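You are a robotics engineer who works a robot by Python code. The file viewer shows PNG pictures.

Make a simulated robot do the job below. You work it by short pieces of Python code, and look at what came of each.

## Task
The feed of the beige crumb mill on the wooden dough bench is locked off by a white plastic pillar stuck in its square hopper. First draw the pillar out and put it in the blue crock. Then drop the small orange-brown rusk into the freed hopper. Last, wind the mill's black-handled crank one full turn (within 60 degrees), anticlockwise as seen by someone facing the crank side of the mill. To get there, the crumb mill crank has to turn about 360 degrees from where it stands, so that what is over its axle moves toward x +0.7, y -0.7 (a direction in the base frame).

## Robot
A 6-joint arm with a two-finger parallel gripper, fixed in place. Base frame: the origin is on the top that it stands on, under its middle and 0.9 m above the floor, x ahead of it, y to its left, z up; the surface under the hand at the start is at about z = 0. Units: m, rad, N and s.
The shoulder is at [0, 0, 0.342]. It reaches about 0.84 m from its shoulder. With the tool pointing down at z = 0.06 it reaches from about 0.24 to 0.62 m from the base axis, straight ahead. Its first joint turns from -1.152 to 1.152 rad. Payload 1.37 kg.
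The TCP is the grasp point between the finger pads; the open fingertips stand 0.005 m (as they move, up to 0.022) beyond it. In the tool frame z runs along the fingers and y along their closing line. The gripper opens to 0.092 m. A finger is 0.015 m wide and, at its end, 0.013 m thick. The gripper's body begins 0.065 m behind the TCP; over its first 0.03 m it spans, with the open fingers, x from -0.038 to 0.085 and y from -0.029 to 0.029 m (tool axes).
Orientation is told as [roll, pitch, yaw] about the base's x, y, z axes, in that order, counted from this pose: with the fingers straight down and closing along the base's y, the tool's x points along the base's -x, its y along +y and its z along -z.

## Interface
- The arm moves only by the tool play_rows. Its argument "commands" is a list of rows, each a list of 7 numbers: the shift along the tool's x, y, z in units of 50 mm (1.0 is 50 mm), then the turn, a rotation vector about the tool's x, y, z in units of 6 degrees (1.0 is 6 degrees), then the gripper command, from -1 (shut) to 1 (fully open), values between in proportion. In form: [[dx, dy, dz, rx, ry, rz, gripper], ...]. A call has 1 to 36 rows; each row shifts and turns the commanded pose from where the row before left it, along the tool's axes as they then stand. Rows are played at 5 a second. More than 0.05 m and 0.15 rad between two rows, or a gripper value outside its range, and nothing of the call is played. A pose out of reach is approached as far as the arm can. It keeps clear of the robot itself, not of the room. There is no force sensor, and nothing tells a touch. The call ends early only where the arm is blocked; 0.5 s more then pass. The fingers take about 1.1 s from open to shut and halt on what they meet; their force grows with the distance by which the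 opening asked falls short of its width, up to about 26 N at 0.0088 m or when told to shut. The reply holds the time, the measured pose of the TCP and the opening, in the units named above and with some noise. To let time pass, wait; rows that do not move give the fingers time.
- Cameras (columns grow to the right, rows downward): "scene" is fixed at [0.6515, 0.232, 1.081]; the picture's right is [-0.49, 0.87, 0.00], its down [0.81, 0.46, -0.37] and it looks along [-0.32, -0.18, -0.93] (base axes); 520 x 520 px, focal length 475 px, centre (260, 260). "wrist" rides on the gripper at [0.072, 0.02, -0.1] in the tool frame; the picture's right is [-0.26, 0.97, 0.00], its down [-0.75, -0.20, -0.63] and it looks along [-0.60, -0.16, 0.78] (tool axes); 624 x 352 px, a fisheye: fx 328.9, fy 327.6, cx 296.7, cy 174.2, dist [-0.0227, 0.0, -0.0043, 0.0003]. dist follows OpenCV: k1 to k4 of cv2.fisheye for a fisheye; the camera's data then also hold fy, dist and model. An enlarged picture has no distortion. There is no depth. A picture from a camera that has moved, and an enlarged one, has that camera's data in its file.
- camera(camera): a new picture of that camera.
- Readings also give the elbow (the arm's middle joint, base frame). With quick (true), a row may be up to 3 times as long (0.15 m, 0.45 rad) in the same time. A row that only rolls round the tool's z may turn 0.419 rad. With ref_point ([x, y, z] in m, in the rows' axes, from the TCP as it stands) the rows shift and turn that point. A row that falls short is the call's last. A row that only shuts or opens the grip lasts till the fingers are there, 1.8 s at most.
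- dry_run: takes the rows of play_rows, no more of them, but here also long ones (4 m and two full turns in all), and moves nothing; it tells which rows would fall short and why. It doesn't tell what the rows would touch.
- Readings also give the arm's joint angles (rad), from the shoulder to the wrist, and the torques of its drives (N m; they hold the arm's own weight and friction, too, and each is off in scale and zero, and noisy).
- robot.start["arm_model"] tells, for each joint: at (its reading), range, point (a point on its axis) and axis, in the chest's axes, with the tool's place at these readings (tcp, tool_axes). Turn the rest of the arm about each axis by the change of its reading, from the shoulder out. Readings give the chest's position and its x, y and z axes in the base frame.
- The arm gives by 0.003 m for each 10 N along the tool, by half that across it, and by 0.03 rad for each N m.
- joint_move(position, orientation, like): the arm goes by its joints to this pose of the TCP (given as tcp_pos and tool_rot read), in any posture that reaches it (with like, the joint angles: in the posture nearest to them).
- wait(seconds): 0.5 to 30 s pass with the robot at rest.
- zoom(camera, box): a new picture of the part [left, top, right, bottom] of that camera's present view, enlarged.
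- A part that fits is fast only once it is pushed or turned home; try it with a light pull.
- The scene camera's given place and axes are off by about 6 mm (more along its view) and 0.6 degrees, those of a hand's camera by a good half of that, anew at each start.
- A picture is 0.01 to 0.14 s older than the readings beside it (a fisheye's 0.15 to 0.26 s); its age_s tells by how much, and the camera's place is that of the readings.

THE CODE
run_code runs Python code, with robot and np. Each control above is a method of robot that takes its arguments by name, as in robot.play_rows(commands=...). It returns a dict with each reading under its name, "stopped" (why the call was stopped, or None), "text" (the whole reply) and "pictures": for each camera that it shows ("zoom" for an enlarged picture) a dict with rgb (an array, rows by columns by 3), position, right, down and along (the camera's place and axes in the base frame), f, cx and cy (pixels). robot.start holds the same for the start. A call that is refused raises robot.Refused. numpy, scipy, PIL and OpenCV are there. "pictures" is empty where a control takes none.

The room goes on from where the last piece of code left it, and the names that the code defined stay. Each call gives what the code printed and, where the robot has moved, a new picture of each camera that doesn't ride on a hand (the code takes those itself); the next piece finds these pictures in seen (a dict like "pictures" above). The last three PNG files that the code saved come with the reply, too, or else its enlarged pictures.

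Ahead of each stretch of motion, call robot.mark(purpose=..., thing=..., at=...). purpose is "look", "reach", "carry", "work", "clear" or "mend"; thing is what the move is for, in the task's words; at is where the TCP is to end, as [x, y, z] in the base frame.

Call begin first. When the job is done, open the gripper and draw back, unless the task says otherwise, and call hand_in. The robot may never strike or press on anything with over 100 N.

Request:
begin()

```text
The code runs in /workdir/runs/start0.
time_s: 0.0
tcp_pos: [0.2967, 0.2157, 0.5408]
tool_rot: [0.001, -0.002, 0.0]
grip_width: 0.0922
joint angles: [-0.63, 0.161, 0.0, 1.367, 0.0, 1.614, 0.63]
joint torques: [0.0, -6.83, -0.35, -4.55, -0.01, 0.08, 0.0]
elbow: [0.0693, 0.0498, 0.6917]
chest position: [-0.0007, 0.0011, 0.3423]
chest axes: [[1.0, -0.0002, 0.0], [0.0002, 1.0, 0.0], [0.0, 0.0, 1.0]]
at 0 s; pictures: scene
```

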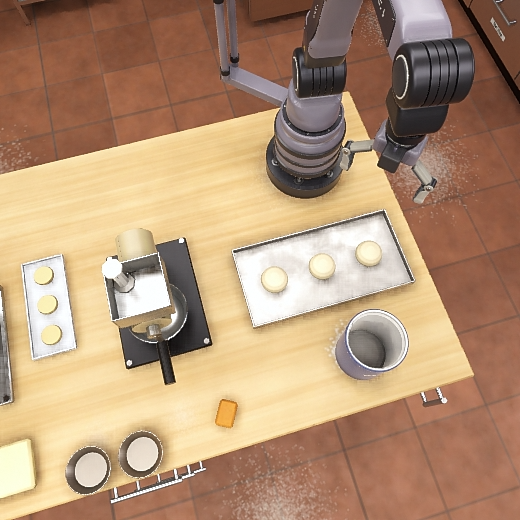

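```python
import json
print({k:(v if k not in('pictures',) else list(v.keys())) for k,v in robot.start.items()})
p=robot.start['pictures']['scene']
print({k:v for k,v in p.items() if k!='rgb'})
z1=robot.zoom(camera='scene',box=[80,215,250,400])
z2=robot.zoom(camera='scene',box=[90,235,190,345])
z3=robot.camera(camera='wrist')
from PIL import Image
Image.fromarray(z1['pictures']['zoom']['rgb']).save('a.png')
Image.fromarray(z2['pictures']['zoom']['rgb']).save('b.png')
Image.fromarray(z3['pictures']['wrist']['rgb']).save('c.png')
print({k:v for k,v in z1['pictures']['zoom'].items() if k!='rgb'},z1['pictures']['zoom']['rgb'].shape)
print({k:v for k,v in z3['pictures']['wrist'].items() if k!='rgb'})
```

```text
{'stopped': None, 'text': 'time_s: 0.0\ntcp_pos: [0.2967, 0.2157, 0.5408]\ntool_rot: [0.001, -0.002, 0.0]\ngrip_width: 0.0922\njoint angles: [-0.63, 0.161, 0.0, 1.367, 0.0, 1.614, 0.63]\njoint torques: [0.0, -6.83, -0.35, -4.55, -0.01, 0.08, 0.0]\nelbow: [0.0693, 0.0498, 0.6917]\nchest position: [-0.0007, 0.0011, 0.3423]\nchest axes: [[1.0, -0.0002, 0.0], [0.0002, 1.0, 0.0], [0.0, 0.0, 1.0]]', 'time_s': 0.0, 'tcp_pos': [0.2967, 0.2157, 0.5408], 'tool_rot': [0.001, -0.002, 0.0], 'grip_width': 0.0922, 'joint angles': [-0.63, 0.161, 0.0, 1.367, 0.0, 1.614, 0.63], 'joint torques': [0.0, -6.83, -0.35, -4.55, -0.01, 0.08, 0.0], 'elbow': [0.0693, 0.0498, 0.6917], 'chest position': [-0.0007, 0.0011, 0.3423], 'chest axes': [[1.0, -0.0002, 0.0], [0.0002, 1.0, 0.0], [0.0, 0.0, 1.0]], 'pictures': ['scene', 'wrist'], 'arm_model': {'at': [-0.63076, 0.15987, 0.0, 1.36677, -0.00017, 1.6146, 0.63041], 'range': [[-1.11701, 1.11701], [-1.46608, 2.05949], [0.0, 0.0], [0.03491, 2.56563], [-2.86234, 2.86234], [-2.00713, 2.00713], [-3.00197, 3.00197]], 'point': [[0.0, 0.0, -0.122], [0.0, 0.0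, 0.0], [0.0138, 0.0101, 0.1062], [0.0704, 0.0514, 0.349], [0.142, 0.1037, 0.3834], [0.2965, 0.2165, 0.3919], [0.2965, 0.2165, 0.3239]], 'axis': [[0.0, 0.0, -1.0], [-0.5898, 0.8076, 0.0], [0.0, 0.0, 0.0], [-0.5898, 0.8076, 0.0], [0.8068, 0.5892, 0.0441], [-0.5897, 0.8076, -0.0002], [0.0004, 0.0, -1.0]], 'slides': [False, False, False, False, False, False, False], 'tcp': [0.2966, 0.2165, 0.1979], 'tool_axes': [[-1.0, -0.0004, -0.0004], [-0.0004, 1.0, 0.0], [0.0004, 0.0, -1.0]]}}
{'position': array([0.6515, 0.232 , 1.081 ]), 'right': array([-0.4889,  0.8724,  0.    ]), 'down': array([ 0.812 ,  0.455 , -0.3656]), 'along': array([-0.3189, -0.1787, -0.9308]), 'f': 475.4, 'cx': 260.0, 'cy': 260.0, 'age_s': 0.035}
{'position': array([0.6515, 0.232 , 1.081 ]), 'right': array([-0.4889,  0.8724,  0.    ]), 'down': array([ 0.812 ,  0.455 , -0.3656]), 'along': array([-0.3189, -0.1787, -0.9308]), 'f': 1336.4, 'cx': 527.0, 'cy': 126.5, 'age_s': 0.035} (520, 520, 3)
{'position': array([0.2243, 0.2365, 0.6402]), 'right': array([2.625e-01, 9.649e-01, 7.000e-04]), 'down': array([ 0.7533, -0.2054,  0.6247]), 'along': array([ 0.6029, -0.1634, -0.7809]), 'f': 328.9, 'cx': 296.7, 'cy': 174.2, 'fy': 327.6, 'dist': array([-0.0227,  0.    , -0.0043,  0.0003]), 'model': 'fisheye', 'age_s': 0.216}
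at 0 s; pictures: a.png, b.png, c.png
```

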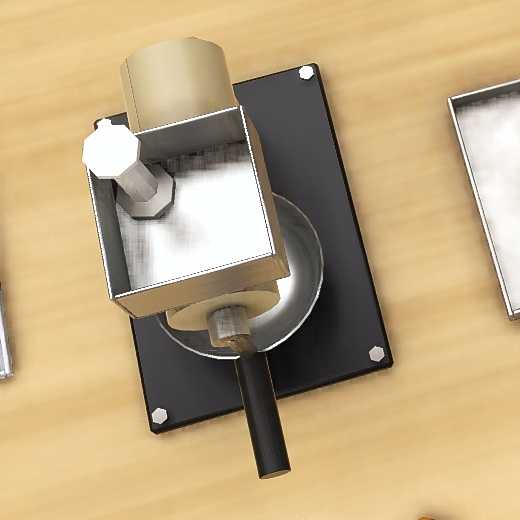

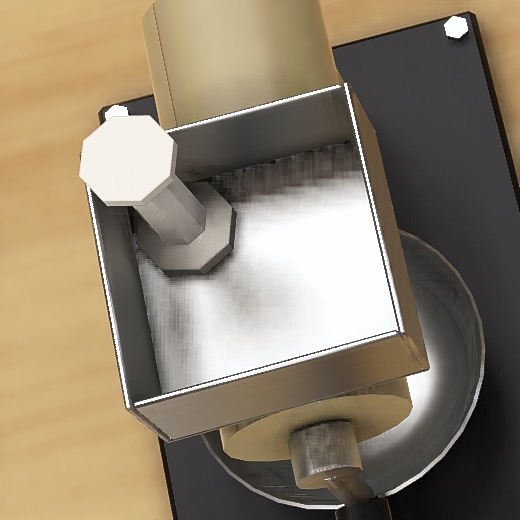

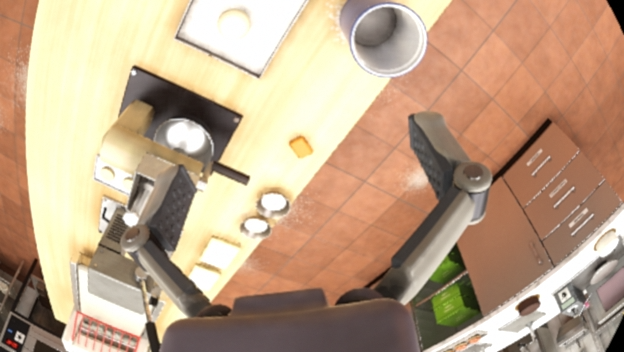

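```python
import pickle, cv2
PIC={}
def Z(name,cam,box,save=True):
    r=robot.zoom(camera=cam,box=box); p=r['pictures']['zoom']; PIC[name]=p
    if save: Image.fromarray(p['rgb']).save(name+'.png')
    print(name,p['rgb'].shape,{k:v for k,v in p.items() if k!='rgb'})
    return p
PIC['s0']=robot.start['pictures']['scene']; PIC['sz1']=z1['pictures']['zoom']; PIC['sz2']=z2['pictures']['zoom']; PIC['w0']=z3['pictures']['wrist']
Z('wz1','wrist',[80,50,270,250])
Z('wz2','wrist',[100,140,200,240])
Z('wz3','wrist',[165,115,265,215])
```

```text
wz1 (624, 624, 3) {'position': array([0.2243, 0.2365, 0.6402]), 'right': array([2.625e-01, 9.649e-01, 7.000e-04]), 'down': array([ 0.7533, -0.2054,  0.6247]), 'along': array([ 0.6029, -0.1634, -0.7809]), 'f': 813.0, 'cx': 687.4, 'cy': 393.9, 'age_s': 0.216}
wz2 (624, 624, 3) {'position': array([0.2243, 0.2365, 0.6402]), 'right': array([2.625e-01, 9.649e-01, 7.000e-04]), 'down': array([ 0.7533, -0.2054,  0.6247]), 'along': array([ 0.6029, -0.1634, -0.7809]), 'f': 1571.0, 'cx': 1101.1, 'cy': 221.6, 'age_s': 0.216}
wz3 (624, 624, 3) {'position': array([0.2243, 0.2365, 0.6402]), 'right': array([2.625e-01, 9.649e-01, 7.000e-04]), 'down': array([ 0.7533, -0.2054,  0.6247]), 'along': array([ 0.6029, -0.1634, -0.7809]), 'f': 1867.3, 'cx': 804.0, 'cy': 369.0, 'age_s': 0.216}
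at 0 s; pictures: wz1.png, wz2.png, wz3.png
```

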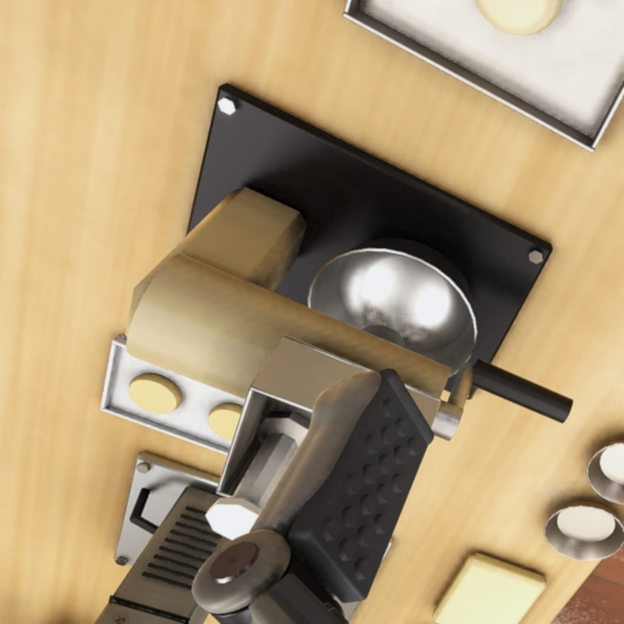

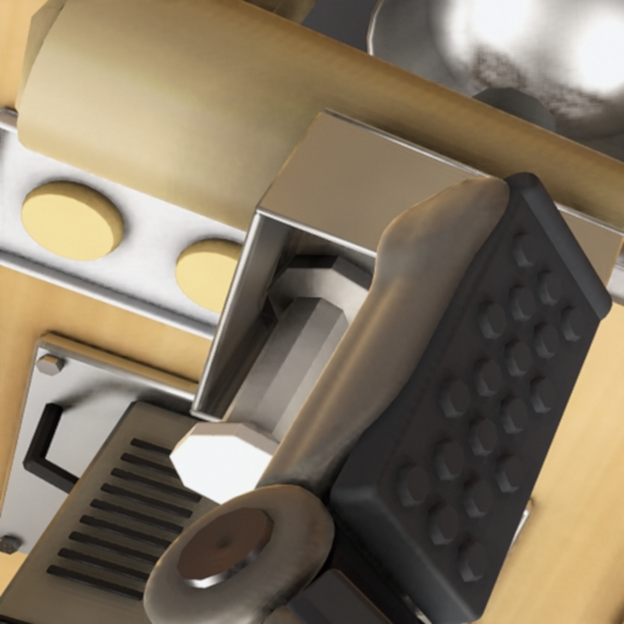

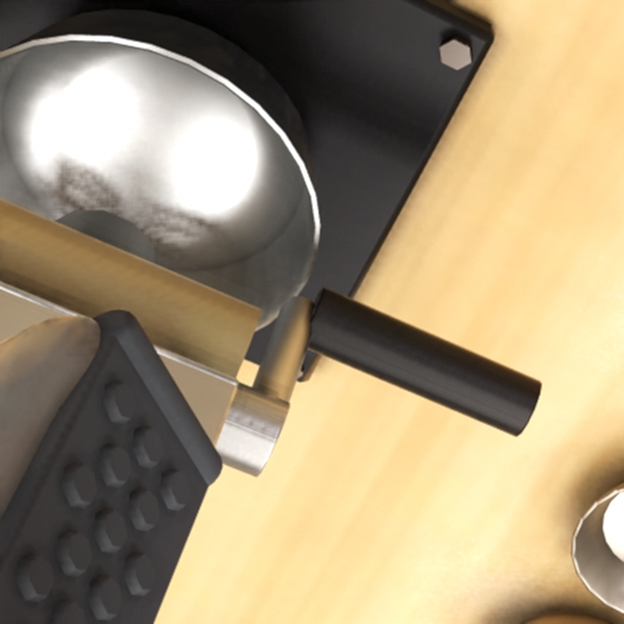

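```python
def ray(name,u,v):
    p=PIC[name] if isinstance(name,str) else name
    if p.get('model')=='fisheye':
        K=np.array([[p['f'],0,p['cx']],[0,p['fy'],p['cy']],[0,0,1.]])
        x,y=cv2.fisheye.undistortPoints(np.array([[[u,v]]],float),K,np.array(p['dist'],float))[0,0]
    else:
        x=(u-p['cx'])/p['f']; y=(v-p['cy'])/p['f']
    d=p['right']*x+p['down']*y+p['along']
    return np.array(p['position']),d/np.linalg.norm(d)
def onz(name,u,v,z):
    o,d=ray(name,u,v); return o+d*(z-o[2])/d[2]
def tri(*obs):
    A=np.zeros((3,3));b=np.zeros(3);R=[ray(*o) for o in obs]
    for o,d in R:
        M=np.eye(3)-np.outer(d,d);A+=M;b+=M@o
    X=np.linalg.solve(A,b)
    return np.round(X,4),[round(float(np.linalg.norm(np.cross(X-o,d))),4) for o,d in R]
def proj(name,X):
    p=PIC[name] if isinstance(name,str) else name
    v=np.array(X)-p['position']; c=np.array([v@p['right'],v@p['down'],v@p['along']])
    if p.get('model')=='fisheye':
        K=np.array([[p['f'],0,p['cx']],[0,p['fy'],p['cy']],[0,0,1.]])
        return cv2.fisheye.distortPoints(np.array([[c[:2]/c[2]]]),K,np.array(p['dist'],float))[0,0]
    return np.array([p['cx']+p['f']*c[0]/c[2],p['cy']+p['f']*c[1]/c[2]])
print('bolt near-right',tri(('sz1',307,73),('wz1',227,105)))
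print('bolt far-right',tri(('sz1',377,354),('wz1',536,256)))
print('handle end',tri(('sz1',275,473),('wz3',530,408)))
print('pillar top',tri(('sz2',128,160),('wz2',230,462)))
print('hopper corner near right',tri(('sz2',346,86),('wz2',259,209)))
print('hopper corner near left',tri(('sz2',88,150),('wz2',193,414)))
Z('sz3','scene',[120,305,207,392])
Z('sz4','scene',[183,370,270,457])
Z('sz5','scene',[322,295,422,395])
```

```text
bolt near-right (array([ 0.3389, -0.1603,  0.0192]), [0.0025, 0.0025])
bolt far-right (array([0.5184, 0.0222, 0.0277]), [0.0014, 0.0014])
handle end (array([0.6361, 0.0162, 0.095 ]), [0.0007, 0.0007])
pillar top (array([ 0.5225, -0.1437,  0.2831]), [0.0001, 0.0001])
hopper corner near right (array([ 0.4497, -0.1005,  0.2514]), [0.0011, 0.0011])
hopper corner near left (array([ 0.5222, -0.1734,  0.2537]), [0.0005, 0.0005])
sz3 (520, 520, 3) {'position': array([0.6515, 0.232 , 1.081 ]), 'right': array([-0.4889,  0.8724,  0.    ]), 'down': array([ 0.812 ,  0.455 , -0.3656]), 'along': array([-0.3189, -0.1787, -0.9308]), 'f': 2841.7, 'cx': 836.8, 'cy': -269.0, 'age_s': 0.035}
sz4 (520, 520, 3) {'position': array([0.6515, 0.232 , 1.081 ]), 'right': array([-0.4889,  0.8724,  0.    ]), 'down': array([ 0.812 ,  0.455 , -0.3656]), 'along': array([-0.3189, -0.1787, -0.9308]), 'f': 2841.7, 'cx': 460.2, 'cy': -657.5, 'age_s': 0.035}
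sz5 (520, 520, 3) {'position': array([0.6515, 0.232 , 1.081 ]), 'right': array([-0.4889,  0.8724,  0.    ]), 'down': array([ 0.812 ,  0.455 , -0.3656]), 'along': array([-0.3189, -0.1787, -0.9308]), 'f': 2472.3, 'cx': -322.4, 'cy': -182.0, 'age_s': 0.035}
at 0 s; pictures: sz3.png, sz4.png, sz5.png
```

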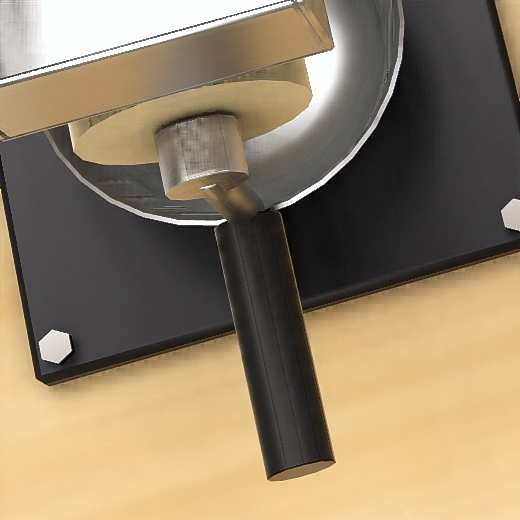

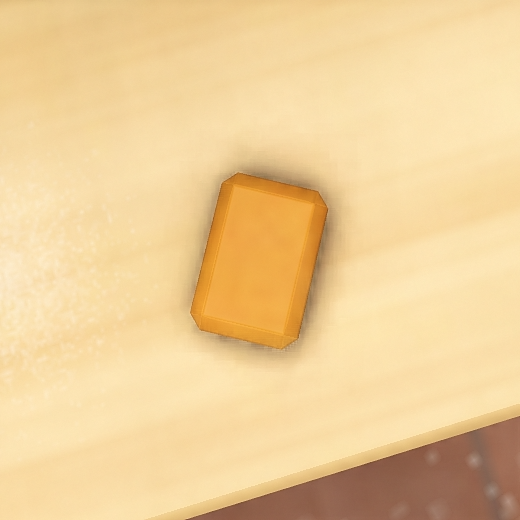

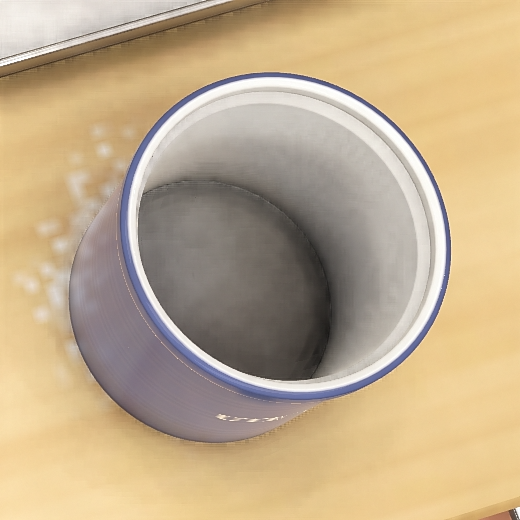

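```python
Z('wz4','wrist',[270,115,335,180])
Z('wz5','wrist',[330,0,440,110])
Z('sz6','scene',[85,240,150,305])
```

```text
wz4 (624, 624, 3) {'position': array([0.2243, 0.2365, 0.6402]), 'right': array([2.625e-01, 9.649e-01, 7.000e-04]), 'down': array([ 0.7533, -0.2054,  0.6247]), 'along': array([ 0.6029, -0.1634, -0.7809]), 'f': 2327.8, 'cx': 269.7, 'cy': 504.7, 'age_s': 0.216}
wz5 (624, 624, 3) {'position': array([0.2243, 0.2365, 0.6402]), 'right': array([2.625e-01, 9.649e-01, 7.000e-04]), 'down': array([ 0.7533, -0.2054,  0.6247]), 'along': array([ 0.6029, -0.1634, -0.7809]), 'f': 1398.1, 'cx': -130.1, 'cy': 902.4, 'age_s': 0.216}
sz6 (520, 520, 3) {'position': array([0.6515, 0.232 , 1.081 ]), 'right': array([-0.4889,  0.8724,  0.    ]), 'down': array([ 0.812 ,  0.455 , -0.3656]), 'along': array([-0.3189, -0.1787, -0.9308]), 'f': 3803.5, 'cx': 1400.0, 'cy': 160.0, 'age_s': 0.035}
at 0 s; pictures: wz4.png, wz5.png, sz6.png
```

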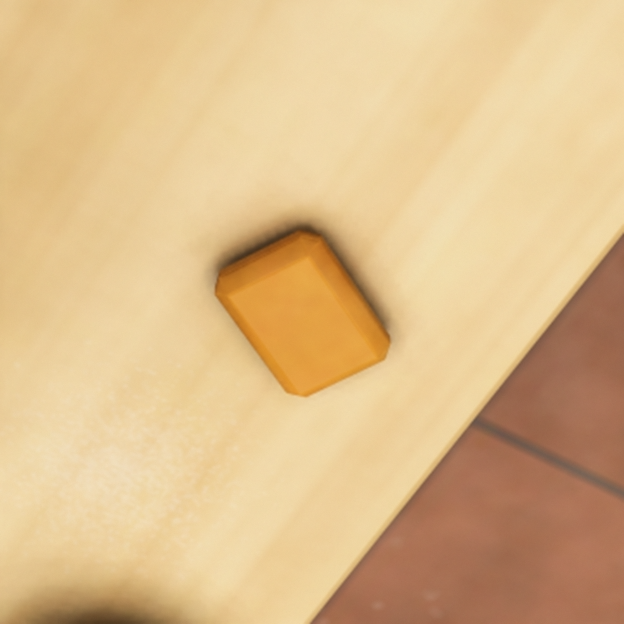

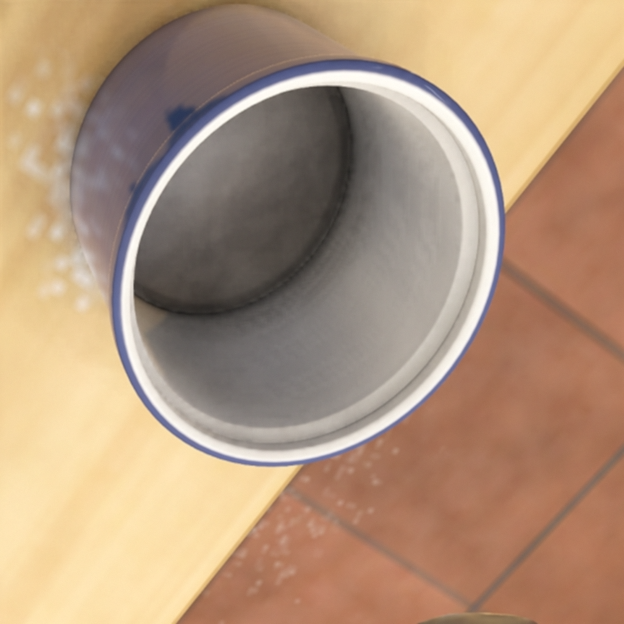

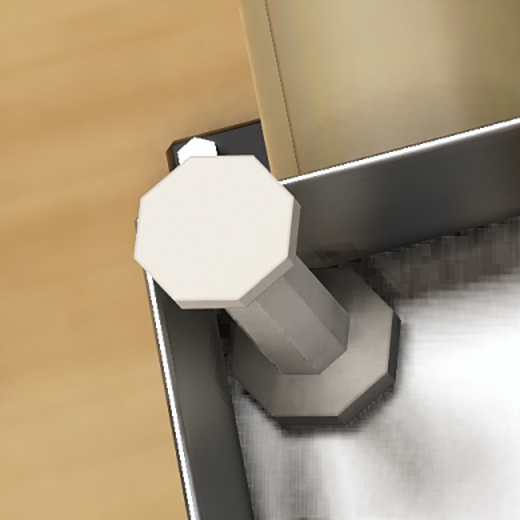

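```python
np.set_printoptions(precision=4,suppress=True)
# rusk top corners
S=[(235,184),(313,203),(284,335),(205,315)]
W=[(228,293),(310,255),(378,356),(297,394)]
for s,w in zip(S,W): print('rusk',tri(('sz4',*s),('wz4',*w)))
print('rusk outer',[onz('sz4',*s,0.012) for s in [(222,182),(327,208),(299,339),(191,316)]])
# crock rim
from scipy.optimize import least_squares
rs=[(275,72),(451,255),(310,401),(120,220),(160,121),(400,130),(410,357),(170,342)]
rw=[(340,59),(505,225),(270,466),(111,300),(170,140),(460,115),(440,385),(150,415)]
def f(x):
    r=[]
    for n,P in (('sz5',rs),('wz5',rw)):
        for u,v in P:
            q=onz(n,u,v,x[2]); r.append(np.hypot(q[0]-x[0],q[1]-x[1])-x[3])
    return r
s=least_squares(f,[0.4,0.3,0.12,0.06]);print('crock',s.x,np.round(s.fun,4))
# hopper
for uv in [(346,86),(88,150),(132,406),(400,331)]: print('hop',onz('sz2',*uv,0.2525))
print('hop bottom',tri(('sz2',375,133),('wz2',326,110)), tri(('sz2',428,369),('wz3',237,381)))
cap=[(190,156),(253,155),(297,204),(291,255),(241,302),(178,303),(134,253),(140,202)]
C=np.array([onz('sz6',*c,0.283) for c in cap]);print(C,C.mean(0),np.linalg.norm(C-C.mean(0),axis=1))
print('hub end',tri(('sz3',206,186),('wz3',274,438)))
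print('handle root',tri(('sz3',248,219),('wz3',316,318)))
print('handle end',tri(('sz3',301,471),('wz3',530,408)))
print('plate',[onz('sz1',*uv,0.015) for uv in [(307,73),(377,354),(160,416),(104,124)]])
print('tray corner',tri(('sz1',513,315),('wz1',592,148)),tri(('sz1',449,98),('wz1',346,14)))
```

```text
rusk (array([0.6113, 0.1178, 0.0281]), [0.0004, 0.0004])
rusk (array([0.6034, 0.1459, 0.0297]), [0.0008, 0.0008])
rusk (array([0.6465, 0.1583, 0.029 ]), [0.0003, 0.0003])
rusk (array([0.6543, 0.1301, 0.029 ]), [0.0009, 0.0009])
rusk outer [array([0.6124, 0.1112, 0.012 ]), array([0.6016, 0.1489, 0.012 ]), array([0.645 , 0.1627, 0.012 ]), array([0.6572, 0.1252, 0.012 ])]
crock [0.3763 0.3346 0.1793 0.0602] [ 0.0012 -0.0004  0.0003  0.0012  0.0008 -0.0001  0.0001  0.0004 -0.0005
  0.001  -0.0011 -0.0014  0.0002 -0.0011  0.0005 -0.0011]
hop [ 0.4493 -0.101   0.2525]
hop [ 0.5217 -0.1745  0.2525]
hop [ 0.5975 -0.0988  0.2525]
hop [ 0.5236 -0.0267  0.2525]
hop bottom (array([ 0.4486, -0.099 ,  0.1986]), [0.0012, 0.0012]) (array([ 0.5235, -0.0238,  0.1997]), [0.0008, 0.0008])
[[ 0.5107 -0.1597  0.283 ]
 [ 0.5035 -0.1475  0.283 ]
 [ 0.5084 -0.1319  0.283 ]
 [ 0.519  -0.126   0.283 ]
 [ 0.5335 -0.1293  0.283 ]
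 [ 0.5406 -0.1413  0.283 ]
 [ 0.5357 -0.1569  0.283 ]
 [ 0.5252 -0.163   0.283 ]] [ 0.5221 -0.1444  0.283 ] [0.0191 0.0188 0.0186 0.0187 0.019  0.0188 0.0185 0.0188]
hub end (array([ 0.5769, -0.0463,  0.1596]), [0.0007, 0.0007])
handle root (array([ 0.5746, -0.0451,  0.0957]), [0.0019, 0.0019])
handle end (array([0.6369, 0.0162, 0.094 ]), [0.0003, 0.0003])
plate [array([ 0.3363, -0.1642,  0.015 ]), array([0.5165, 0.0182, 0.015 ]), array([ 0.6423, -0.1054,  0.015 ]), array([ 0.4616, -0.2903,  0.015 ])]
tray corner (array([0.4394, 0.1013, 0.0339]), [0.0011, 0.0011]) (array([ 0.3031, -0.0365,  0.03  ]), [0.0042, 0.0042])
at 0 s; pictures: none, as the robot has not moved
```

```python
Z('sg','scene',[325,90,455,220])
Z('sb','scene',[250,90,370,210])
Z('wg','wrist',[380,90,520,300])
print('pillar base',[onz('sz6',*uv,0.207) for uv in [(401,319),(391,372),(341,417),(277,418),(232,370),(316,345)]])
print(proj('sg',[0.2967,0.2157,0.5408]),proj('sb',[0,0,0]))
```

```text
sg (520, 520, 3) {'position': array([0.6515, 0.232 , 1.081 ]), 'right': array([-0.4889,  0.8724,  0.    ]), 'down': array([ 0.812 ,  0.455 , -0.3656]), 'along': array([-0.3189, -0.1787, -0.9308]), 'f': 1901.8, 'cx': -260.0, 'cy': 680.0, 'age_s': 0.035}
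sb (520, 520, 3) {'position': array([0.6515, 0.232 , 1.081 ]), 'right': array([-0.4889,  0.8724,  0.    ]), 'down': array([ 0.812 ,  0.455 , -0.3656]), 'along': array([-0.3189, -0.1787, -0.9308]), 'f': 2060.2, 'cx': 43.3, 'cy': 736.7, 'age_s': 0.035}
wg (624, 624, 3) {'position': array([0.2243, 0.2365, 0.6402]), 'right': array([0.2625, 0.9649, 0.0007]), 'down': array([ 0.7533, -0.2054,  0.6247]), 'along': array([ 0.6029, -0.1634, -0.7809]), 'f': 761.5, 'cx': -122.8, 'cy': 243.8, 'age_s': 0.216}
pillar base [array([ 0.5069, -0.1272,  0.207 ]), array([ 0.5192, -0.1216,  0.207 ]), array([ 0.5345, -0.1255,  0.207 ]), array([ 0.5422, -0.1388,  0.207 ]), array([ 0.5376, -0.1554,  0.207 ]), array([ 0.5224, -0.1413,  0.207 ])]
[229.3474 378.7951] [233.8611 343.8913]
at 0 s; pictures: sg.png, sb.png, wg.png
```

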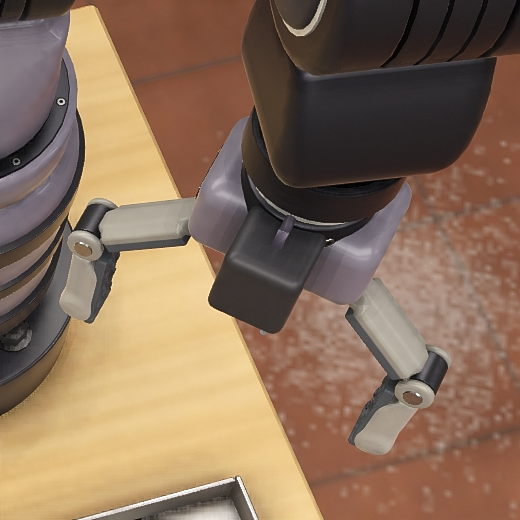

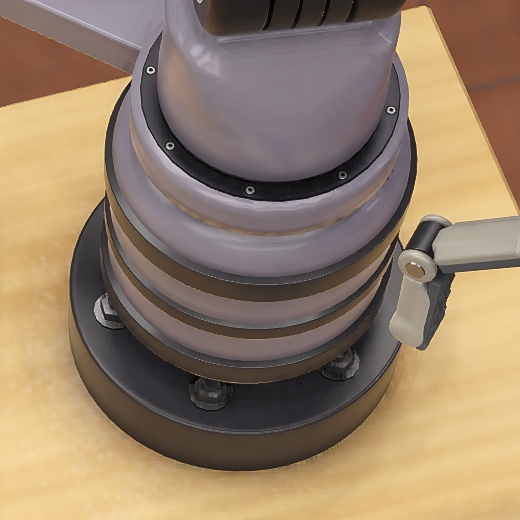

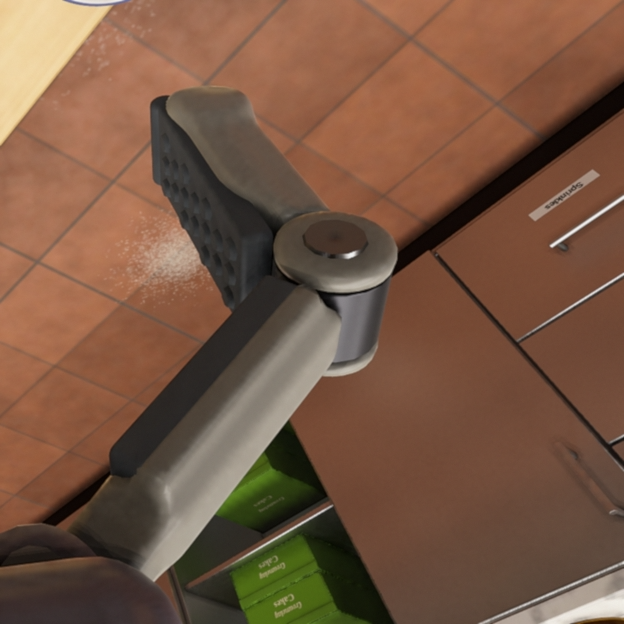

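```python
from scipy.spatial.transform import Rotation as Rot, Slerp
from scipy.interpolate import CubicSpline, PchipInterpolator
R0=np.diag([-1.,1,-1])
def RPY(r,p,y): return Rot.from_euler('xyz',[r,p,y]).as_matrix()@R0
def toRPY(R): return Rot.from_matrix(R@R0.T).as_euler('xyz')
def RZ(yaw,tilt=0):  # yaw deg; tilt deg: fingers point outward along the yaw heading
    return RPY(0,-np.radians(tilt),np.radians(yaw))
CMD={'p':np.array([0.2966,0.2162,0.5405]),'R':RPY(0,0,0),'g':1.0}
def gw(w): return float(np.clip(2*w/0.092-1,-1,1))
def rows_from(poses,start=None):
    p,R=(CMD['p'],CMD['R']) if start is None else start
    rows=[]
    for q,Q,g in poses:
        d=R.T@(q-p)/0.05; r=np.degrees(Rot.from_matrix(R.T@Q).as_rotvec())/6
        rows.append([*map(float,d),*map(float,r),float(g)]); p,R=q,Q
    return rows
def path(wps,v=0.2,w=0.6,round_=0.04,ease=True,start=None):
    # wps: list of (p,R,g); corners rounded, eased in time; returns row poses
    s0=(CMD['p'],CMD['R'],CMD['g']) if start is None else start
    W=[s0]+[(np.array(a,float),b,c) for a,b,c in wps]
    T=[0]
    for a,b in zip(W,W[1:]):
        T.append(T[-1]+max(np.linalg.norm(b[0]-a[0])/v,Rot.from_matrix(a[1].T@b[1]).magnitude()/w,1e-3))
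    T=np.array(T);P=np.array([x[0] for x in W]);G=[x[2] for x in W]
    sl=Slerp(T,Rot.from_matrix([x[1] for x in W]))
    def pos(t):
        for i in range(1,len(T)-1):
            h=min(round_/v,0.45*(T[i]-T[i-1]),0.45*(T[i+1]-T[i]))
            if h>0 and abs(t-T[i])<h:
                L=lambda tt:np.array([np.interp(tt,T,P[:,k]) for k in range(3)])
                u=(t-T[i]+h)/(2*h); return (1-u)**2*L(T[i]-h)+2*u*(1-u)*P[i]+u*u*L(T[i]+h)
        return np.array([np.interp(t,T,P[:,k]) for k in range(3)])
    ta=min(0.5,T[-1]) if ease else 0
    n=int(np.ceil((T[-1]+ta)/0.2)); tt=np.linspace(0,T[-1]+ta,n+1)[1:]
    def s(t):
        if ta==0: return t
        if t<ta: return t*t/(2*ta)
        if t>T[-1]: return T[-1]-(T[-1]+ta-t)**2/(2*ta)
        return t-ta/2
    out=[]
    for t in tt:
        u=min(max(s(t),0),T[-1]); out.append((pos(u),sl(u).as_matrix(),np.interp(u,T,G)))
    return out
def show(r):
    print(r['text'] if 'text' in r else r)
def play(poses):
    for i in range(0,len(poses),36):
        ch=poses[i:i+36]
        r=robot.play_rows(commands=rows_from(ch))
        CMD['p'],CMD['R'],CMD['g']=ch[-1]
        if r['stopped']: print('STOPPED',r['stopped']);break
    print(r['text']); print('cmd',CMD['p'],toRPY(CMD['R']))
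    global LAST; LAST=r
    return r
def dry(poses,start=None):
    r=robot.dry_run(commands=rows_from(poses,start)); print(r['text']); return r
def Wp(name):
    r=robot.camera(camera='wrist'); PIC[name]=r['pictures']['wrist']; PIC[name]['tcp']=r.get('tcp_pos'); Image.fromarray(PIC[name]['rgb']).save(name+'.png'); return r
# base check
pts=[(69,325),(85,388),(130,438),(185,464),(240,471),(310,456),(365,415),(393,365)]
def f(x): return [np.hypot(*(onz('sb',u,v,0)[:2]-x[:2]))-x[2] for u,v in pts]
s=least_squares(f,[0,0,.1]);print('base',s.x,s.fun)
pts=[(150,70),(170,146),(250,190),(342,175),(391,110)]
for z in (0.15,0.2,0.22):
    def f(x): return [np.hypot(*(onz('sb',u,v,z)[:2]-x[:2]))-x[2] for u,v in pts]
    s=least_squares(f,[0,0,.1]);print('ring',z,s.x,s.fun)
P1=path([([0.515,-0.138,0.375],RZ(-15),gw(0.07))],v=0.22)
print(len(P1)); dry(P1)
```

```text
base [-0.0103 -0.0066  0.1   ] [-0.0003  0.      0.0003  0.0002 -0.0001 -0.0002 -0.0006  0.0006]
ring 0.15 [-0.0644 -0.0253  0.0675] [ 0.     -0.0001  0.0001 -0.0001  0.    ]
ring 0.2 [-0.0259 -0.0115  0.0639] [ 0.     -0.0001  0.0001 -0.0001  0.    ]
ring 0.22 [-0.0105 -0.0059  0.0625] [ 0.     -0.0001  0.0001 -0.0001  0.    ]
13
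every row is in reach
at 0 s; pictures: scene
```

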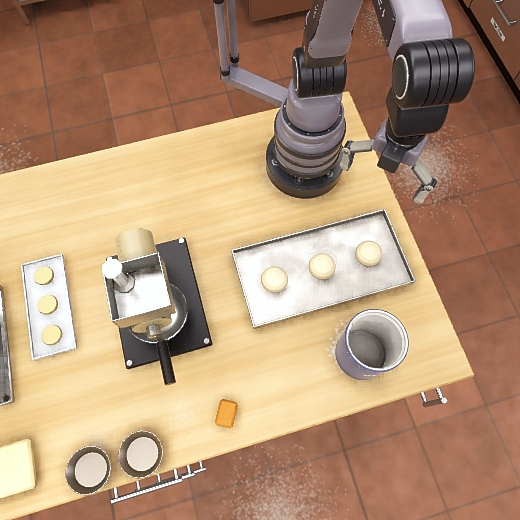

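```python
robot.mark(purpose='reach',thing='white plastic pillar',at=[0.524,-0.142,0.282])
P1=path([([0.50,-0.105,0.40],RZ(-13),gw(0.072)),([0.524,-0.142,0.345],RZ(-15),gw(0.07))],v=0.22)
r=play(P1)
robot.wait(seconds=0.5) if False else None
r=Wp('w1'); print({k:v for k,v in PIC['w1'].items() if k!='rgb'})
```

```text
time_s: 3.5
tcp_pos: [0.5243, -0.1418, 0.3439]
tool_rot: [0.0, 0.0, -0.259]
grip_width: 0.0704
joint angles: [0.264, 0.74, 0.0, 1.105, 0.0, 1.297, -0.007]
joint torques: [-0.13, -12.65, -0.31, -4.56, -0.02, 0.12, 0.01]
elbow: [0.2548, -0.067, 0.5839]
joints allow a turn about the tool's z of: [2.967, -2.967]
chest position: [-0.0007, 0.0011, 0.3423]
chest axes: [[1.0, 0.0, 0.0], [0.0, 1.0, 0.0], [0.0, 0.0, 1.0]]
cmd [ 0.524 -0.142  0.345] [ 0.      0.     -0.2618]
{'position': array([ 0.4593, -0.106 ,  0.4446]), 'right': array([0.4973, 0.8676, 0.0001]), 'down': array([ 0.6764, -0.3878,  0.6262]), 'along': array([ 0.5434, -0.3112, -0.7797]), 'f': 328.9, 'cx': 296.7, 'cy': 174.2, 'fy': 327.6, 'dist': array([-0.0227,  0.    , -0.0043,  0.0003]), 'model': 'fisheye', 'age_s': 0.222, 'tcp': None}
at 3 s; pictures: scene, w1.png
```

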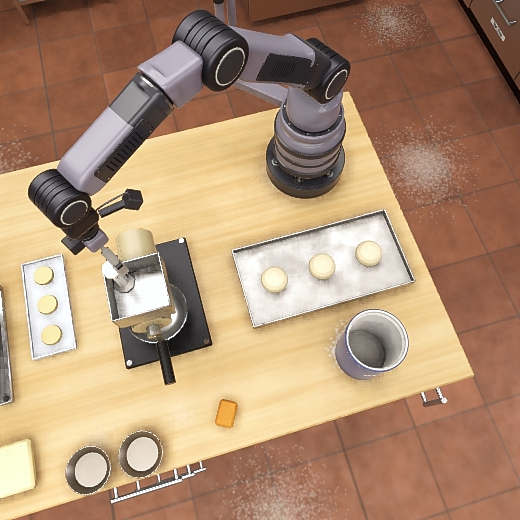

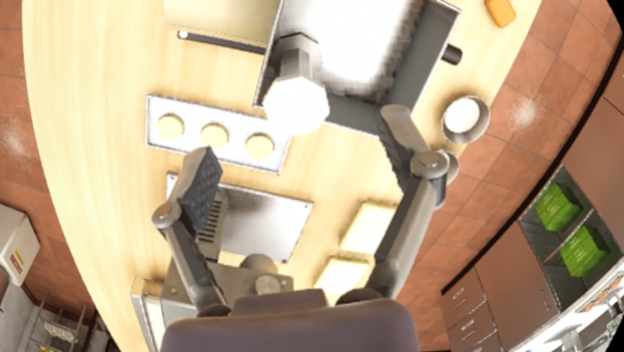

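```python
Z('w1a','wrist',[235,15,365,145])
Z('w1b','wrist',[400,0,540,140])
Z('s1a','scene',[40,170,180,310])
```

```text
w1a (624, 624, 3) {'position': array([ 0.4593, -0.106 ,  0.4446]), 'right': array([0.4973, 0.8676, 0.0001]), 'down': array([ 0.6764, -0.3878,  0.6262]), 'along': array([ 0.5434, -0.3112, -0.7797]), 'f': 1381.5, 'cx': 295.8, 'cy': 747.3, 'age_s': 0.222}
w1b (624, 624, 3) {'position': array([ 0.4593, -0.106 ,  0.4446]), 'right': array([0.4973, 0.8676, 0.0001]), 'down': array([ 0.6764, -0.3878,  0.6262]), 'along': array([ 0.5434, -0.3112, -0.7797]), 'f': 814.8, 'cx': -266.7, 'cy': 676.1, 'age_s': 0.222}
s1a (520, 520, 3) {'position': array([0.6515, 0.232 , 1.081 ]), 'right': array([-0.4889,  0.8724,  0.    ]), 'down': array([ 0.812 ,  0.455 , -0.3656]), 'along': array([-0.3189, -0.1787, -0.9308]), 'f': 1765.9, 'cx': 817.1, 'cy': 334.3, 'age_s': 0.041}
at 3 s; pictures: w1a.png, w1b.png, s1a.png
```

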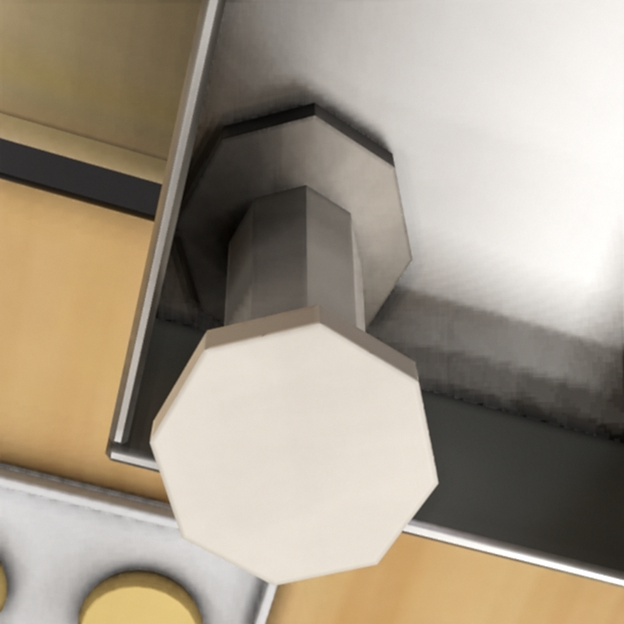

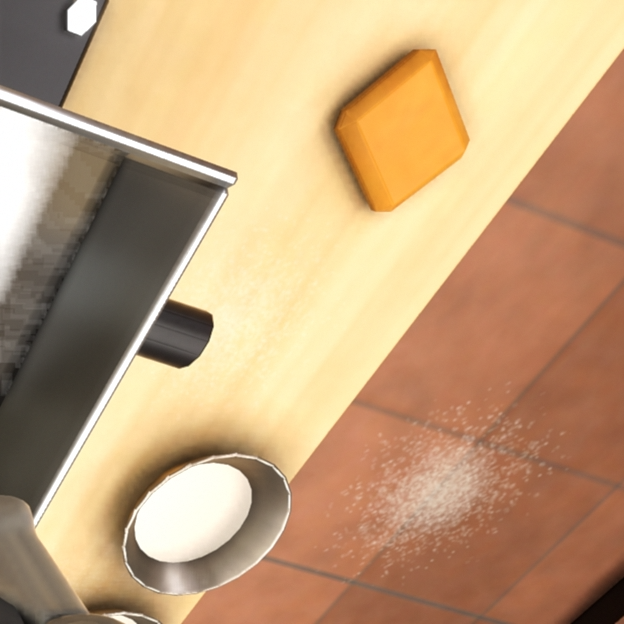

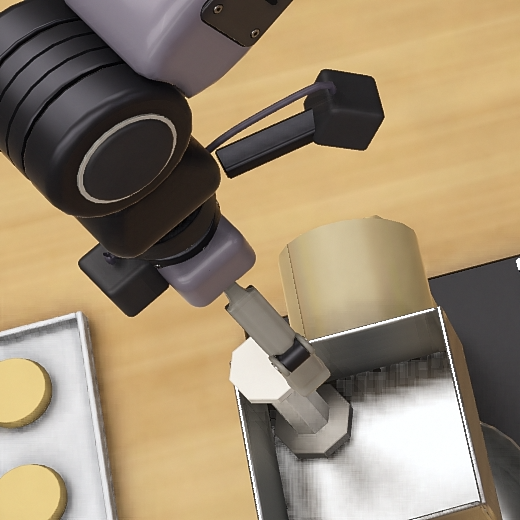

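```python
OBS={}
def add(k,*o): OBS.setdefault(k,[]).extend(o)
capw=[(151,443),(206,348),(319,322),(418,380),(438,483),(377,564),(277,585),(183,538)]
for i in range(8): add('cap%d'%i,('sz6',*cap[i]),('w1a',*capw[i]))
add('bolt1',('sz1',307,73),('wz1',227,105))
add('bolt2',('sz1',377,354),('wz1',536,256),('wz3',455,54),('w1b',82,17))
add('hend',('sz3',301,471),('wz3',530,408))
add('hopNR',('sz2',346,86),('wz2',259,209))
add('hopNL',('wz2',193,414),('w1a',110,455))
add('hopFR',('sz2',401,332),('w1b',233,182))
add('hopFL',('sz2',131,406),('w1b',36,524))
add('hopbNR',('sz2',375,133),('wz2',326,110))
add('hopbFR',('sz2',428,369),('wz3',237,381))
for i,(s_,w_) in enumerate(zip(S,W)): add('rusk%d'%i,('sz4',*s_),('wz4',*w_))
add('tray1',('sz1',513,315),('wz1',592,148))
add('pb',('sz6',401,319),('w1a',315,114))
add('pb2',('sz6',391,372),('w1a',394,165))
add('pb3',('sz6',341,417),('w1a',411,259))
def iswrist(n): return not n.startswith('s')
CAL=np.zeros(12)
def adj(n,c=None):
    c=CAL if c is None else c
    p=dict(PIC[n]); e=c[6:] if iswrist(n) else c[:6]
    B=np.array([p['right'],p['down'],p['along']]).T
    p['position']=p['position']+B@e[:3]
    B=B@Rot.from_rotvec(e[3:]).as_matrix(); p['right'],p['down'],p['along']=B.T
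    return p
BASEPTS=[(69,325),(85,388),(130,438),(185,464),(240,471),(310,456),(365,415),(393,365)]
RING=[(150,70),(170,146),(250,190),(342,175),(391,110)]
TOOLOBS=[] # (picname, u,v, tcp, R, key, sign)
T0=(np.array([0.2966,0.2165,0.5402]),RPY(0,0,0))
TOOLOBS+=[('wg',336,238,*T0,'knA',1),('wz2',226,546,*T0,'knA',-1),('sg',86,245,*T0,'knB',-1),('sg',413,397,*T0,'knB',1)]
def BA(verbose=True):
    global CAL,PT
    keys=list(OBS); X0=np.array([tri(*OBS[k])[0] for k in keys])
    def f(x):
        c=x[:12]; ex=x[12:18]; X=x[18:].reshape(-1,3); A={}
        def a(n):
            if n not in A: A[n]=adj(n,c)
            return A[n]
        r=list(c/np.array([.004,.004,.007,.006,.006,.006,.002,.002,.003,.0035,.0035,.0035]))
        for k,q in zip(keys,X):
            for n,u,v in OBS[k]:
                o,d=ray(a(n),u,v); e=np.cross(d,(q-o)/np.linalg.norm(q-o)); r+=list(e/(0.0012 if iswrist(n) and PIC[n]['position'][2]>0.6 else 0.002 if iswrist(n) else 0.0007))
        r+=[(np.hypot(*onz(a('sb'),u,v,0)[:2])-ex[0])/0.0015 for u,v in BASEPTS]
        r+=[(np.hypot(*onz(a('sb'),u,v,ex[2])[:2])-ex[1])/0.001 for u,v in RING]; r.append((ex[2]-0.22)/0.01)
        for n,u,v,t,R,key,sg in TOOLOBS:
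            q=t+R@np.array([ex[3]*(1 if key=='knA' else -1),sg*ex[4],ex[5]])
            o,d=ray(a(n),u,v); r+=list(np.cross(d,q-o)/(0.0005 if iswrist(n) else 0.0012))
        r.append((ex[3]-0.011)/0.003)
        return np.array(r)
    s=least_squares(f,np.r_[np.zeros(12),0.1,0.0625,0.22,0.011,0.055,-0.03,X0.ravel()],x_scale=0.01)
    CAL=s.x[:12]; PT=dict(zip(keys,s.x[18:].reshape(-1,3)))
    cov=np.linalg.inv(s.jac.T@s.jac); sd=np.sqrt(np.diag(cov))
    print('cost',s.cost,len(s.fun),'CAL',CAL,'ex',s.x[12:18])
    if verbose:
        for i,k in enumerate(keys): print(k,PT[k],sd[18+3*i:21+3*i],tri(*[(adj(n),u,v) for n,u,v in OBS[k]])[1])
BA()
C=np.array([PT['cap%d'%i] for i in range(8)]);print(C.mean(0))
zc=C[:,2].mean()
C=np.array([onz(adj('w1a'),*c,zc) for c in capw]);print(C.mean(0),np.linalg.norm(C-C.mean(0),axis=1),np.degrees(np.arctan2(*(C-C.mean(0))[:,[1,0]].T)))
```

```text
cost 351.3781524746125 195 CAL [-0.0044  0.0058 -0.011  -0.0048  0.002   0.0045  0.0007 -0.0006  0.0003
 -0.005   0.0044  0.0025] ex [ 0.1003  0.0627  0.2224  0.0078  0.0565 -0.0324]
cap0 [ 0.5211 -0.1608  0.2818] [0.001  0.0008 0.0028] [0.0005, 0.0005]
cap1 [ 0.5139 -0.1481  0.2817] [0.0009 0.0008 0.0028] [0.0003, 0.0003]
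cap2 [ 0.5188 -0.1347  0.2788] [0.0009 0.0007 0.0027] [0.0009, 0.0009]
cap3 [ 0.5301 -0.1271  0.2823] [0.001  0.0006 0.0026] [0.0008, 0.0008]
cap4 [ 0.5447 -0.1312  0.2813] [0.001  0.0007 0.0025] [0.001, 0.001]
cap5 [ 0.5516 -0.1438  0.2813] [0.0011 0.0007 0.0025] [0.0012, 0.0012]
cap6 [ 0.5467 -0.1571  0.2836] [0.0011 0.0008 0.0026] [0.0004, 0.0004]
cap7 [ 0.5355 -0.1652  0.2804] [0.001  0.0008 0.0027] [0.0007, 0.0007]
bolt1 [ 0.3455 -0.1633  0.0066] [0.0012 0.0015 0.0038] [0.0013, 0.0013]
bolt2 [0.5302 0.021  0.0138] [0.0012 0.0011 0.0027] [0.0013, 0.0009, 0.0001, 0.0019]
hend [0.6499 0.0149 0.0828] [0.0014 0.0012 0.0033] [0.0003, 0.0003]
hopNR [ 0.4574 -0.1039  0.2427] [0.001  0.001  0.0027] [0.0002, 0.0002]
hopNL [ 0.5343 -0.1815  0.2427] [0.0014 0.0012 0.0034] [0.0006, 0.0006]
hopFR [ 0.535  -0.027   0.2472] [0.0009 0.0008 0.0023] [0.0006, 0.0006]
hopFL [ 0.603  -0.0919  0.2408] [0.0012 0.0007 0.0024] [0.0099, 0.0099]
hopbNR [ 0.4567 -0.1023  0.1889] [0.001  0.001  0.0028] [0.0001, 0.0001]
hopbFR [ 0.5335 -0.0261  0.19  ] [0.0011 0.001  0.0028] [0.0003, 0.0003]
rusk0 [0.6246 0.1186 0.0147] [0.0014 0.0013 0.0035] [0.0001, 0.0001]
rusk1 [0.6167 0.1473 0.0161] [0.0014 0.0013 0.0035] [0.0004, 0.0004]
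rusk2 [0.6608 0.1601 0.0157] [0.0015 0.0013 0.0036] [0.0006, 0.0006]
rusk3 [0.6686 0.1314 0.0159] [0.0015 0.0013 0.0036] [0.0013, 0.0013]
tray1 [0.4488 0.102  0.0189] [0.0012 0.0012 0.0033] [0.0001, 0.0001]
pb [ 0.5168 -0.1325  0.1948] [0.001  0.0008 0.0031] [0.0012, 0.0012]
pb2 [ 0.5298 -0.1246  0.1992] [0.001  0.0007 0.0029] [0.0007, 0.0007]
pb3 [ 0.5454 -0.1291  0.1992] [0.0011 0.0008 0.0029] [0.001, 0.001]
[ 0.5328 -0.146   0.2814]
[ 0.533  -0.1464  0.2814] [0.0189 0.0191 0.019  0.0189 0.0189 0.0189 0.0189 0.0189] [-128.2791 -174.2512  141.852    96.8431   50.9503    5.9659  -37.8263
  -83.4563]
at 3 s; pictures: none, as the robot has not moved
```

```python
del OBS['hopFL']
BA()
C=np.array([PT['cap%d'%i] for i in range(8)]);print(C.mean(0))
zc=C[:,2].mean()
C=np.array([onz(adj('w1a'),*c,zc) for c in capw]);print(C.mean(0),np.linalg.norm(C-C.mean(0),axis=1),np.degrees(np.arctan2(*(C-C.mean(0))[:,[1,0]].T)))
Z('w1c','wrist',[130,130,250,250])
Z('w1d','wrist',[360,90,480,210])
```

```text
cost 15.227401913072432 189 CAL [-0.0055  0.0051 -0.012  -0.0054  0.002   0.0094  0.0003 -0.0002 -0.
 -0.0028  0.003  -0.0044] ex [ 0.1007  0.0627  0.2221  0.0085  0.0561 -0.0332]
cap0 [ 0.5205 -0.1617  0.2825] [0.001  0.0008 0.0028] [0.0001, 0.0001]
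cap1 [ 0.5132 -0.149   0.2824] [0.0009 0.0008 0.0028] [0.0003, 0.0003]
cap2 [ 0.5181 -0.1356  0.2795] [0.0009 0.0007 0.0027] [0.0003, 0.0003]
cap3 [ 0.5294 -0.128   0.2829] [0.001  0.0006 0.0026] [0.0001, 0.0001]
cap4 [ 0.5439 -0.1321  0.2818] [0.001  0.0007 0.0025] [0.0003, 0.0003]
cap5 [ 0.5509 -0.1447  0.2818] [0.0011 0.0007 0.0025] [0.0004, 0.0004]
cap6 [ 0.546  -0.1579  0.2842] [0.0011 0.0008 0.0026] [0.0004, 0.0004]
cap7 [ 0.5349 -0.1661  0.281 ] [0.001  0.0008 0.0027] [0.0, 0.0]
bolt1 [ 0.3453 -0.1648  0.0088] [0.0012 0.0015 0.0038] [0.0004, 0.0004]
bolt2 [0.5295 0.0189 0.0127] [0.0012 0.0011 0.0027] [0.0006, 0.0006, 0.0003, 0.0005]
hend [0.6506 0.0121 0.0804] [0.0014 0.0012 0.0034] [0.0003, 0.0003]
hopNR [ 0.4574 -0.1051  0.244 ] [0.001  0.001  0.0027] [0.0002, 0.0002]
hopNL [ 0.5329 -0.1812  0.2453] [0.0014 0.0012 0.0034] [0.0001, 0.0001]
hopFR [ 0.5341 -0.0282  0.2473] [0.0009 0.0008 0.0023] [0.0004, 0.0004]
hopbNR [ 0.4566 -0.1037  0.1899] [0.001  0.001  0.0028] [0.0001, 0.0001]
hopbFR [ 0.5337 -0.028   0.1895] [0.0011 0.001  0.0028] [0.0, 0.0]
rusk0 [0.6257 0.1159 0.0098] [0.0014 0.0013 0.0036] [0.0002, 0.0002]
rusk1 [0.6179 0.1447 0.0107] [0.0014 0.0013 0.0036] [0.0006, 0.0006]
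rusk2 [0.6623 0.1575 0.0101] [0.0015 0.0014 0.0036] [0.0001, 0.0001]
rusk3 [0.67   0.1287 0.0107] [0.0015 0.0013 0.0037] [0.0008, 0.0008]
tray1 [0.4488 0.0993 0.0147] [0.0012 0.0012 0.0033] [0.0005, 0.0005]
pb [ 0.516  -0.1339  0.1948] [0.001  0.0008 0.0031] [0.0005, 0.0005]
pb2 [ 0.529  -0.126   0.1992] [0.001  0.0007 0.0029] [0.0, 0.0]
pb3 [ 0.5446 -0.1304  0.1993] [0.0011 0.0008 0.0029] [0.0002, 0.0002]
[ 0.5321 -0.1469  0.282 ]
[ 0.5322 -0.1469  0.282 ] [0.0188 0.019  0.0189 0.0189 0.0188 0.0189 0.0188 0.0189] [-127.853  -173.9222  142.0811   97.153    51.3671    6.3159  -37.5594
  -83.1121]
w1c (624, 624, 3) {'position': array([ 0.4593, -0.106 ,  0.4446]), 'right': array([0.4973, 0.8676, 0.0001]), 'down': array([ 0.6764, -0.3878,  0.6262]), 'along': array([ 0.5434, -0.3112, -0.7797]), 'f': 1454.9, 'cx': 831.8, 'cy': 231.2, 'age_s': 0.222}
w1d (624, 624, 3) {'position': array([ 0.4593, -0.106 ,  0.4446]), 'right': array([0.4973, 0.8676, 0.0001]), 'down': array([ 0.6764, -0.3878,  0.6262]), 'along': array([ 0.5434, -0.3112, -0.7797]), 'f': 1380.1, 'cx': -269.6, 'cy': 432.4, 'age_s': 0.222}
at 3 s; pictures: w1c.png, w1d.png
```

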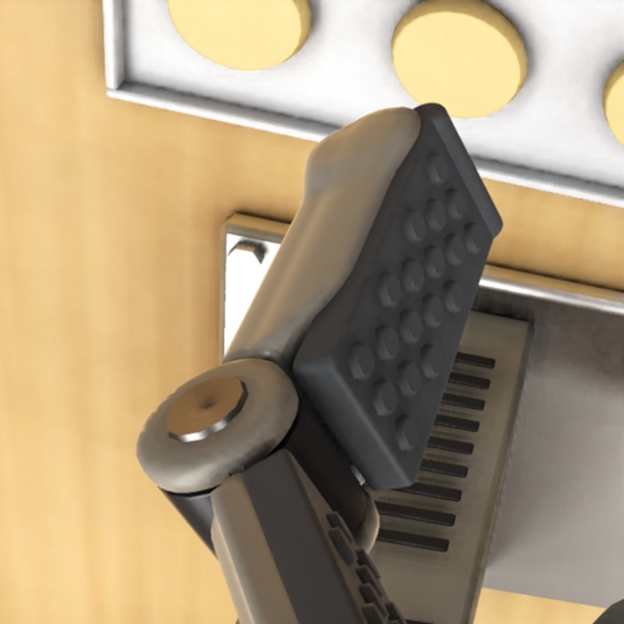

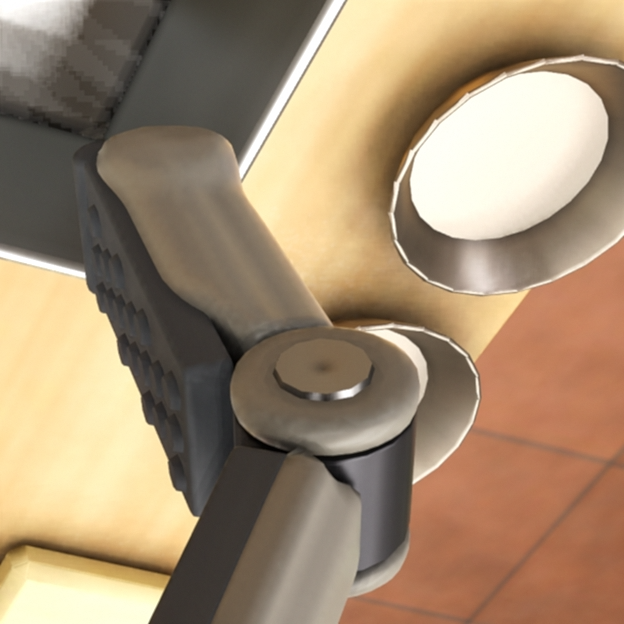

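```python
def f(x):
    r=[]
    for n,P in (('sz5',rs),('wz5',rw)):
        for u,v in P:
            q=onz(adj(n),u,v,x[2]); r.append(np.hypot(q[0]-x[0],q[1]-x[1])-x[3])
    return r
s=least_squares(f,[0.4,0.3,0.12,0.06]);print('crock',s.x,np.round(s.fun,4))
cr=s.x
print('inner rim r',[np.hypot(*(onz(adj('sz5'),u,v,cr[2])[:2]-cr[:2])) for u,v in [(137,235),(290,380),(200,352)]])
for z in (0,0.005,0.01,0.015,0.02):
    print(z,'floor r',np.round([np.hypot(*(onz(adj('sz5'),u,v,z)[:2]-cr[:2])) for u,v in [(145,193),(200,181),(290,222),(330,300),(315,375)]],4),np.round([np.hypot(*(onz(adj('wz5'),u,v,z)[:2]-cr[:2])) for u,v in [(140,298),(200,316),(300,265),(352,150),(340,90)]],4))
t=np.array(LAST['tcp_pos']);R=RPY(*LAST['tool_rot'])
def intool(n,u,v,ax,val,t=t,R=R):
    o,d=ray(adj(n),u,v);o=R.T@(o-t);d=R.T@d;return o+d*(val-o[ax])/d[ax]
print('kn',intool('w1c',208,405,0,0.0085),intool('w1d',324,368,0,0.0085))
print('pad',[intool('w1c',u,v,1,-0.0352) for u,v in [(441,107),(501,226),(412,484),(327,360)]])
```

```text
crock [0.3841 0.3407 0.1576 0.0626] [ 0.0005 -0.0001  0.0002  0.     -0.0003 -0.0003  0.0004 -0.0004 -0.0002
  0.0007 -0.0004 -0.0002  0.0012 -0.0014  0.0005  0.    ]
inner rim r [np.float64(0.05635142002112581), np.float64(0.055109049751333135), np.float64(0.05727230401622795)]
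0 floor r [0.055  0.0558 0.0556 0.0558 0.0549] [0.0544 0.0567 0.0562 0.057  0.0558]
0.005 floor r [0.0544 0.0546 0.054  0.0545 0.0543] [0.0536 0.0552 0.0543 0.0557 0.055 ]
0.01 floor r [0.0538 0.0535 0.0523 0.0531 0.0537] [0.0528 0.0537 0.0524 0.0543 0.0543]
0.015 floor r [0.0533 0.0524 0.0507 0.0518 0.0531] [0.052  0.0523 0.0505 0.053  0.0535]
0.02 floor r [0.0528 0.0512 0.0491 0.0505 0.0526] [0.0513 0.0508 0.0485 0.0517 0.0528]
kn [ 0.0085 -0.0462 -0.0247] [ 0.0085  0.0431 -0.0252]
pad [array([ 0.0089, -0.0352,  0.01  ]), array([-0.0053, -0.0352,  0.0097]), array([-0.0032, -0.0352, -0.0249]), array([ 0.0109, -0.0352, -0.0252])]
at 3 s; pictures: none, as the robot has not moved
```

```python
robot.mark(purpose='reach',thing='white plastic pillar',at=[0.532,-0.147,0.287])
P=path([([0.532,-0.147,0.312],RZ(-16),gw(0.062)),([0.532,-0.147,0.2875],RZ(-16),gw(0.052))],v=0.10,round_=0.015)
P.append((P[-1][0],P[-1][1],-1.0))
r=play(P)
Wp('w2'); Z('w2a','wrist',[200,60,400,260]); Z('s2a','scene',[70,210,180,320])
```

```text
time_s: 5.8
tcp_pos: [0.532, -0.1461, 0.2863]
tool_rot: [0.001, 0.001, -0.277]
grip_width: 0.0354
joint angles: [0.269, 0.815, 0.0, 1.168, 0.0, 1.159, 0.01]
joint torques: [0.04, -13.11, -0.31, -4.18, -0.03, 0.11, 0.01]
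elbow: [0.2713, -0.0751, 0.5644]
joints allow a turn about the tool's z of: [2.967, -2.967]
chest position: [-0.0007, 0.0011, 0.3423]
chest axes: [[1.0, 0.0, 0.0], [0.0, 1.0, 0.0], [0.0, 0.0, 1.0]]
cmd [ 0.532  -0.147   0.2875] [ 0.      0.     -0.2793]
w2a (624, 624, 3) {'position': array([ 0.4675, -0.1089,  0.3878]), 'right': array([ 0.5183,  0.8552, -0.0007]), 'down': array([ 0.6679, -0.4043,  0.6249]), 'along': array([ 0.5342, -0.3244, -0.7807]), 'f': 946.3, 'cx': 300.8, 'cy': 359.1, 'age_s': 0.208}
s2a (520, 520, 3) {'position': array([0.6515, 0.232 , 1.081 ]), 'right': array([-0.4889,  0.8724,  0.    ]), 'down': array([ 0.812 ,  0.455 , -0.3656]), 'along': array([-0.3189, -0.1787, -0.9308]), 'f': 2247.5, 'cx': 898.2, 'cy': 236.4, 'age_s': 0.027}
at 6 s; pictures: scene, w2.png, w2a.png, s2a.png
```

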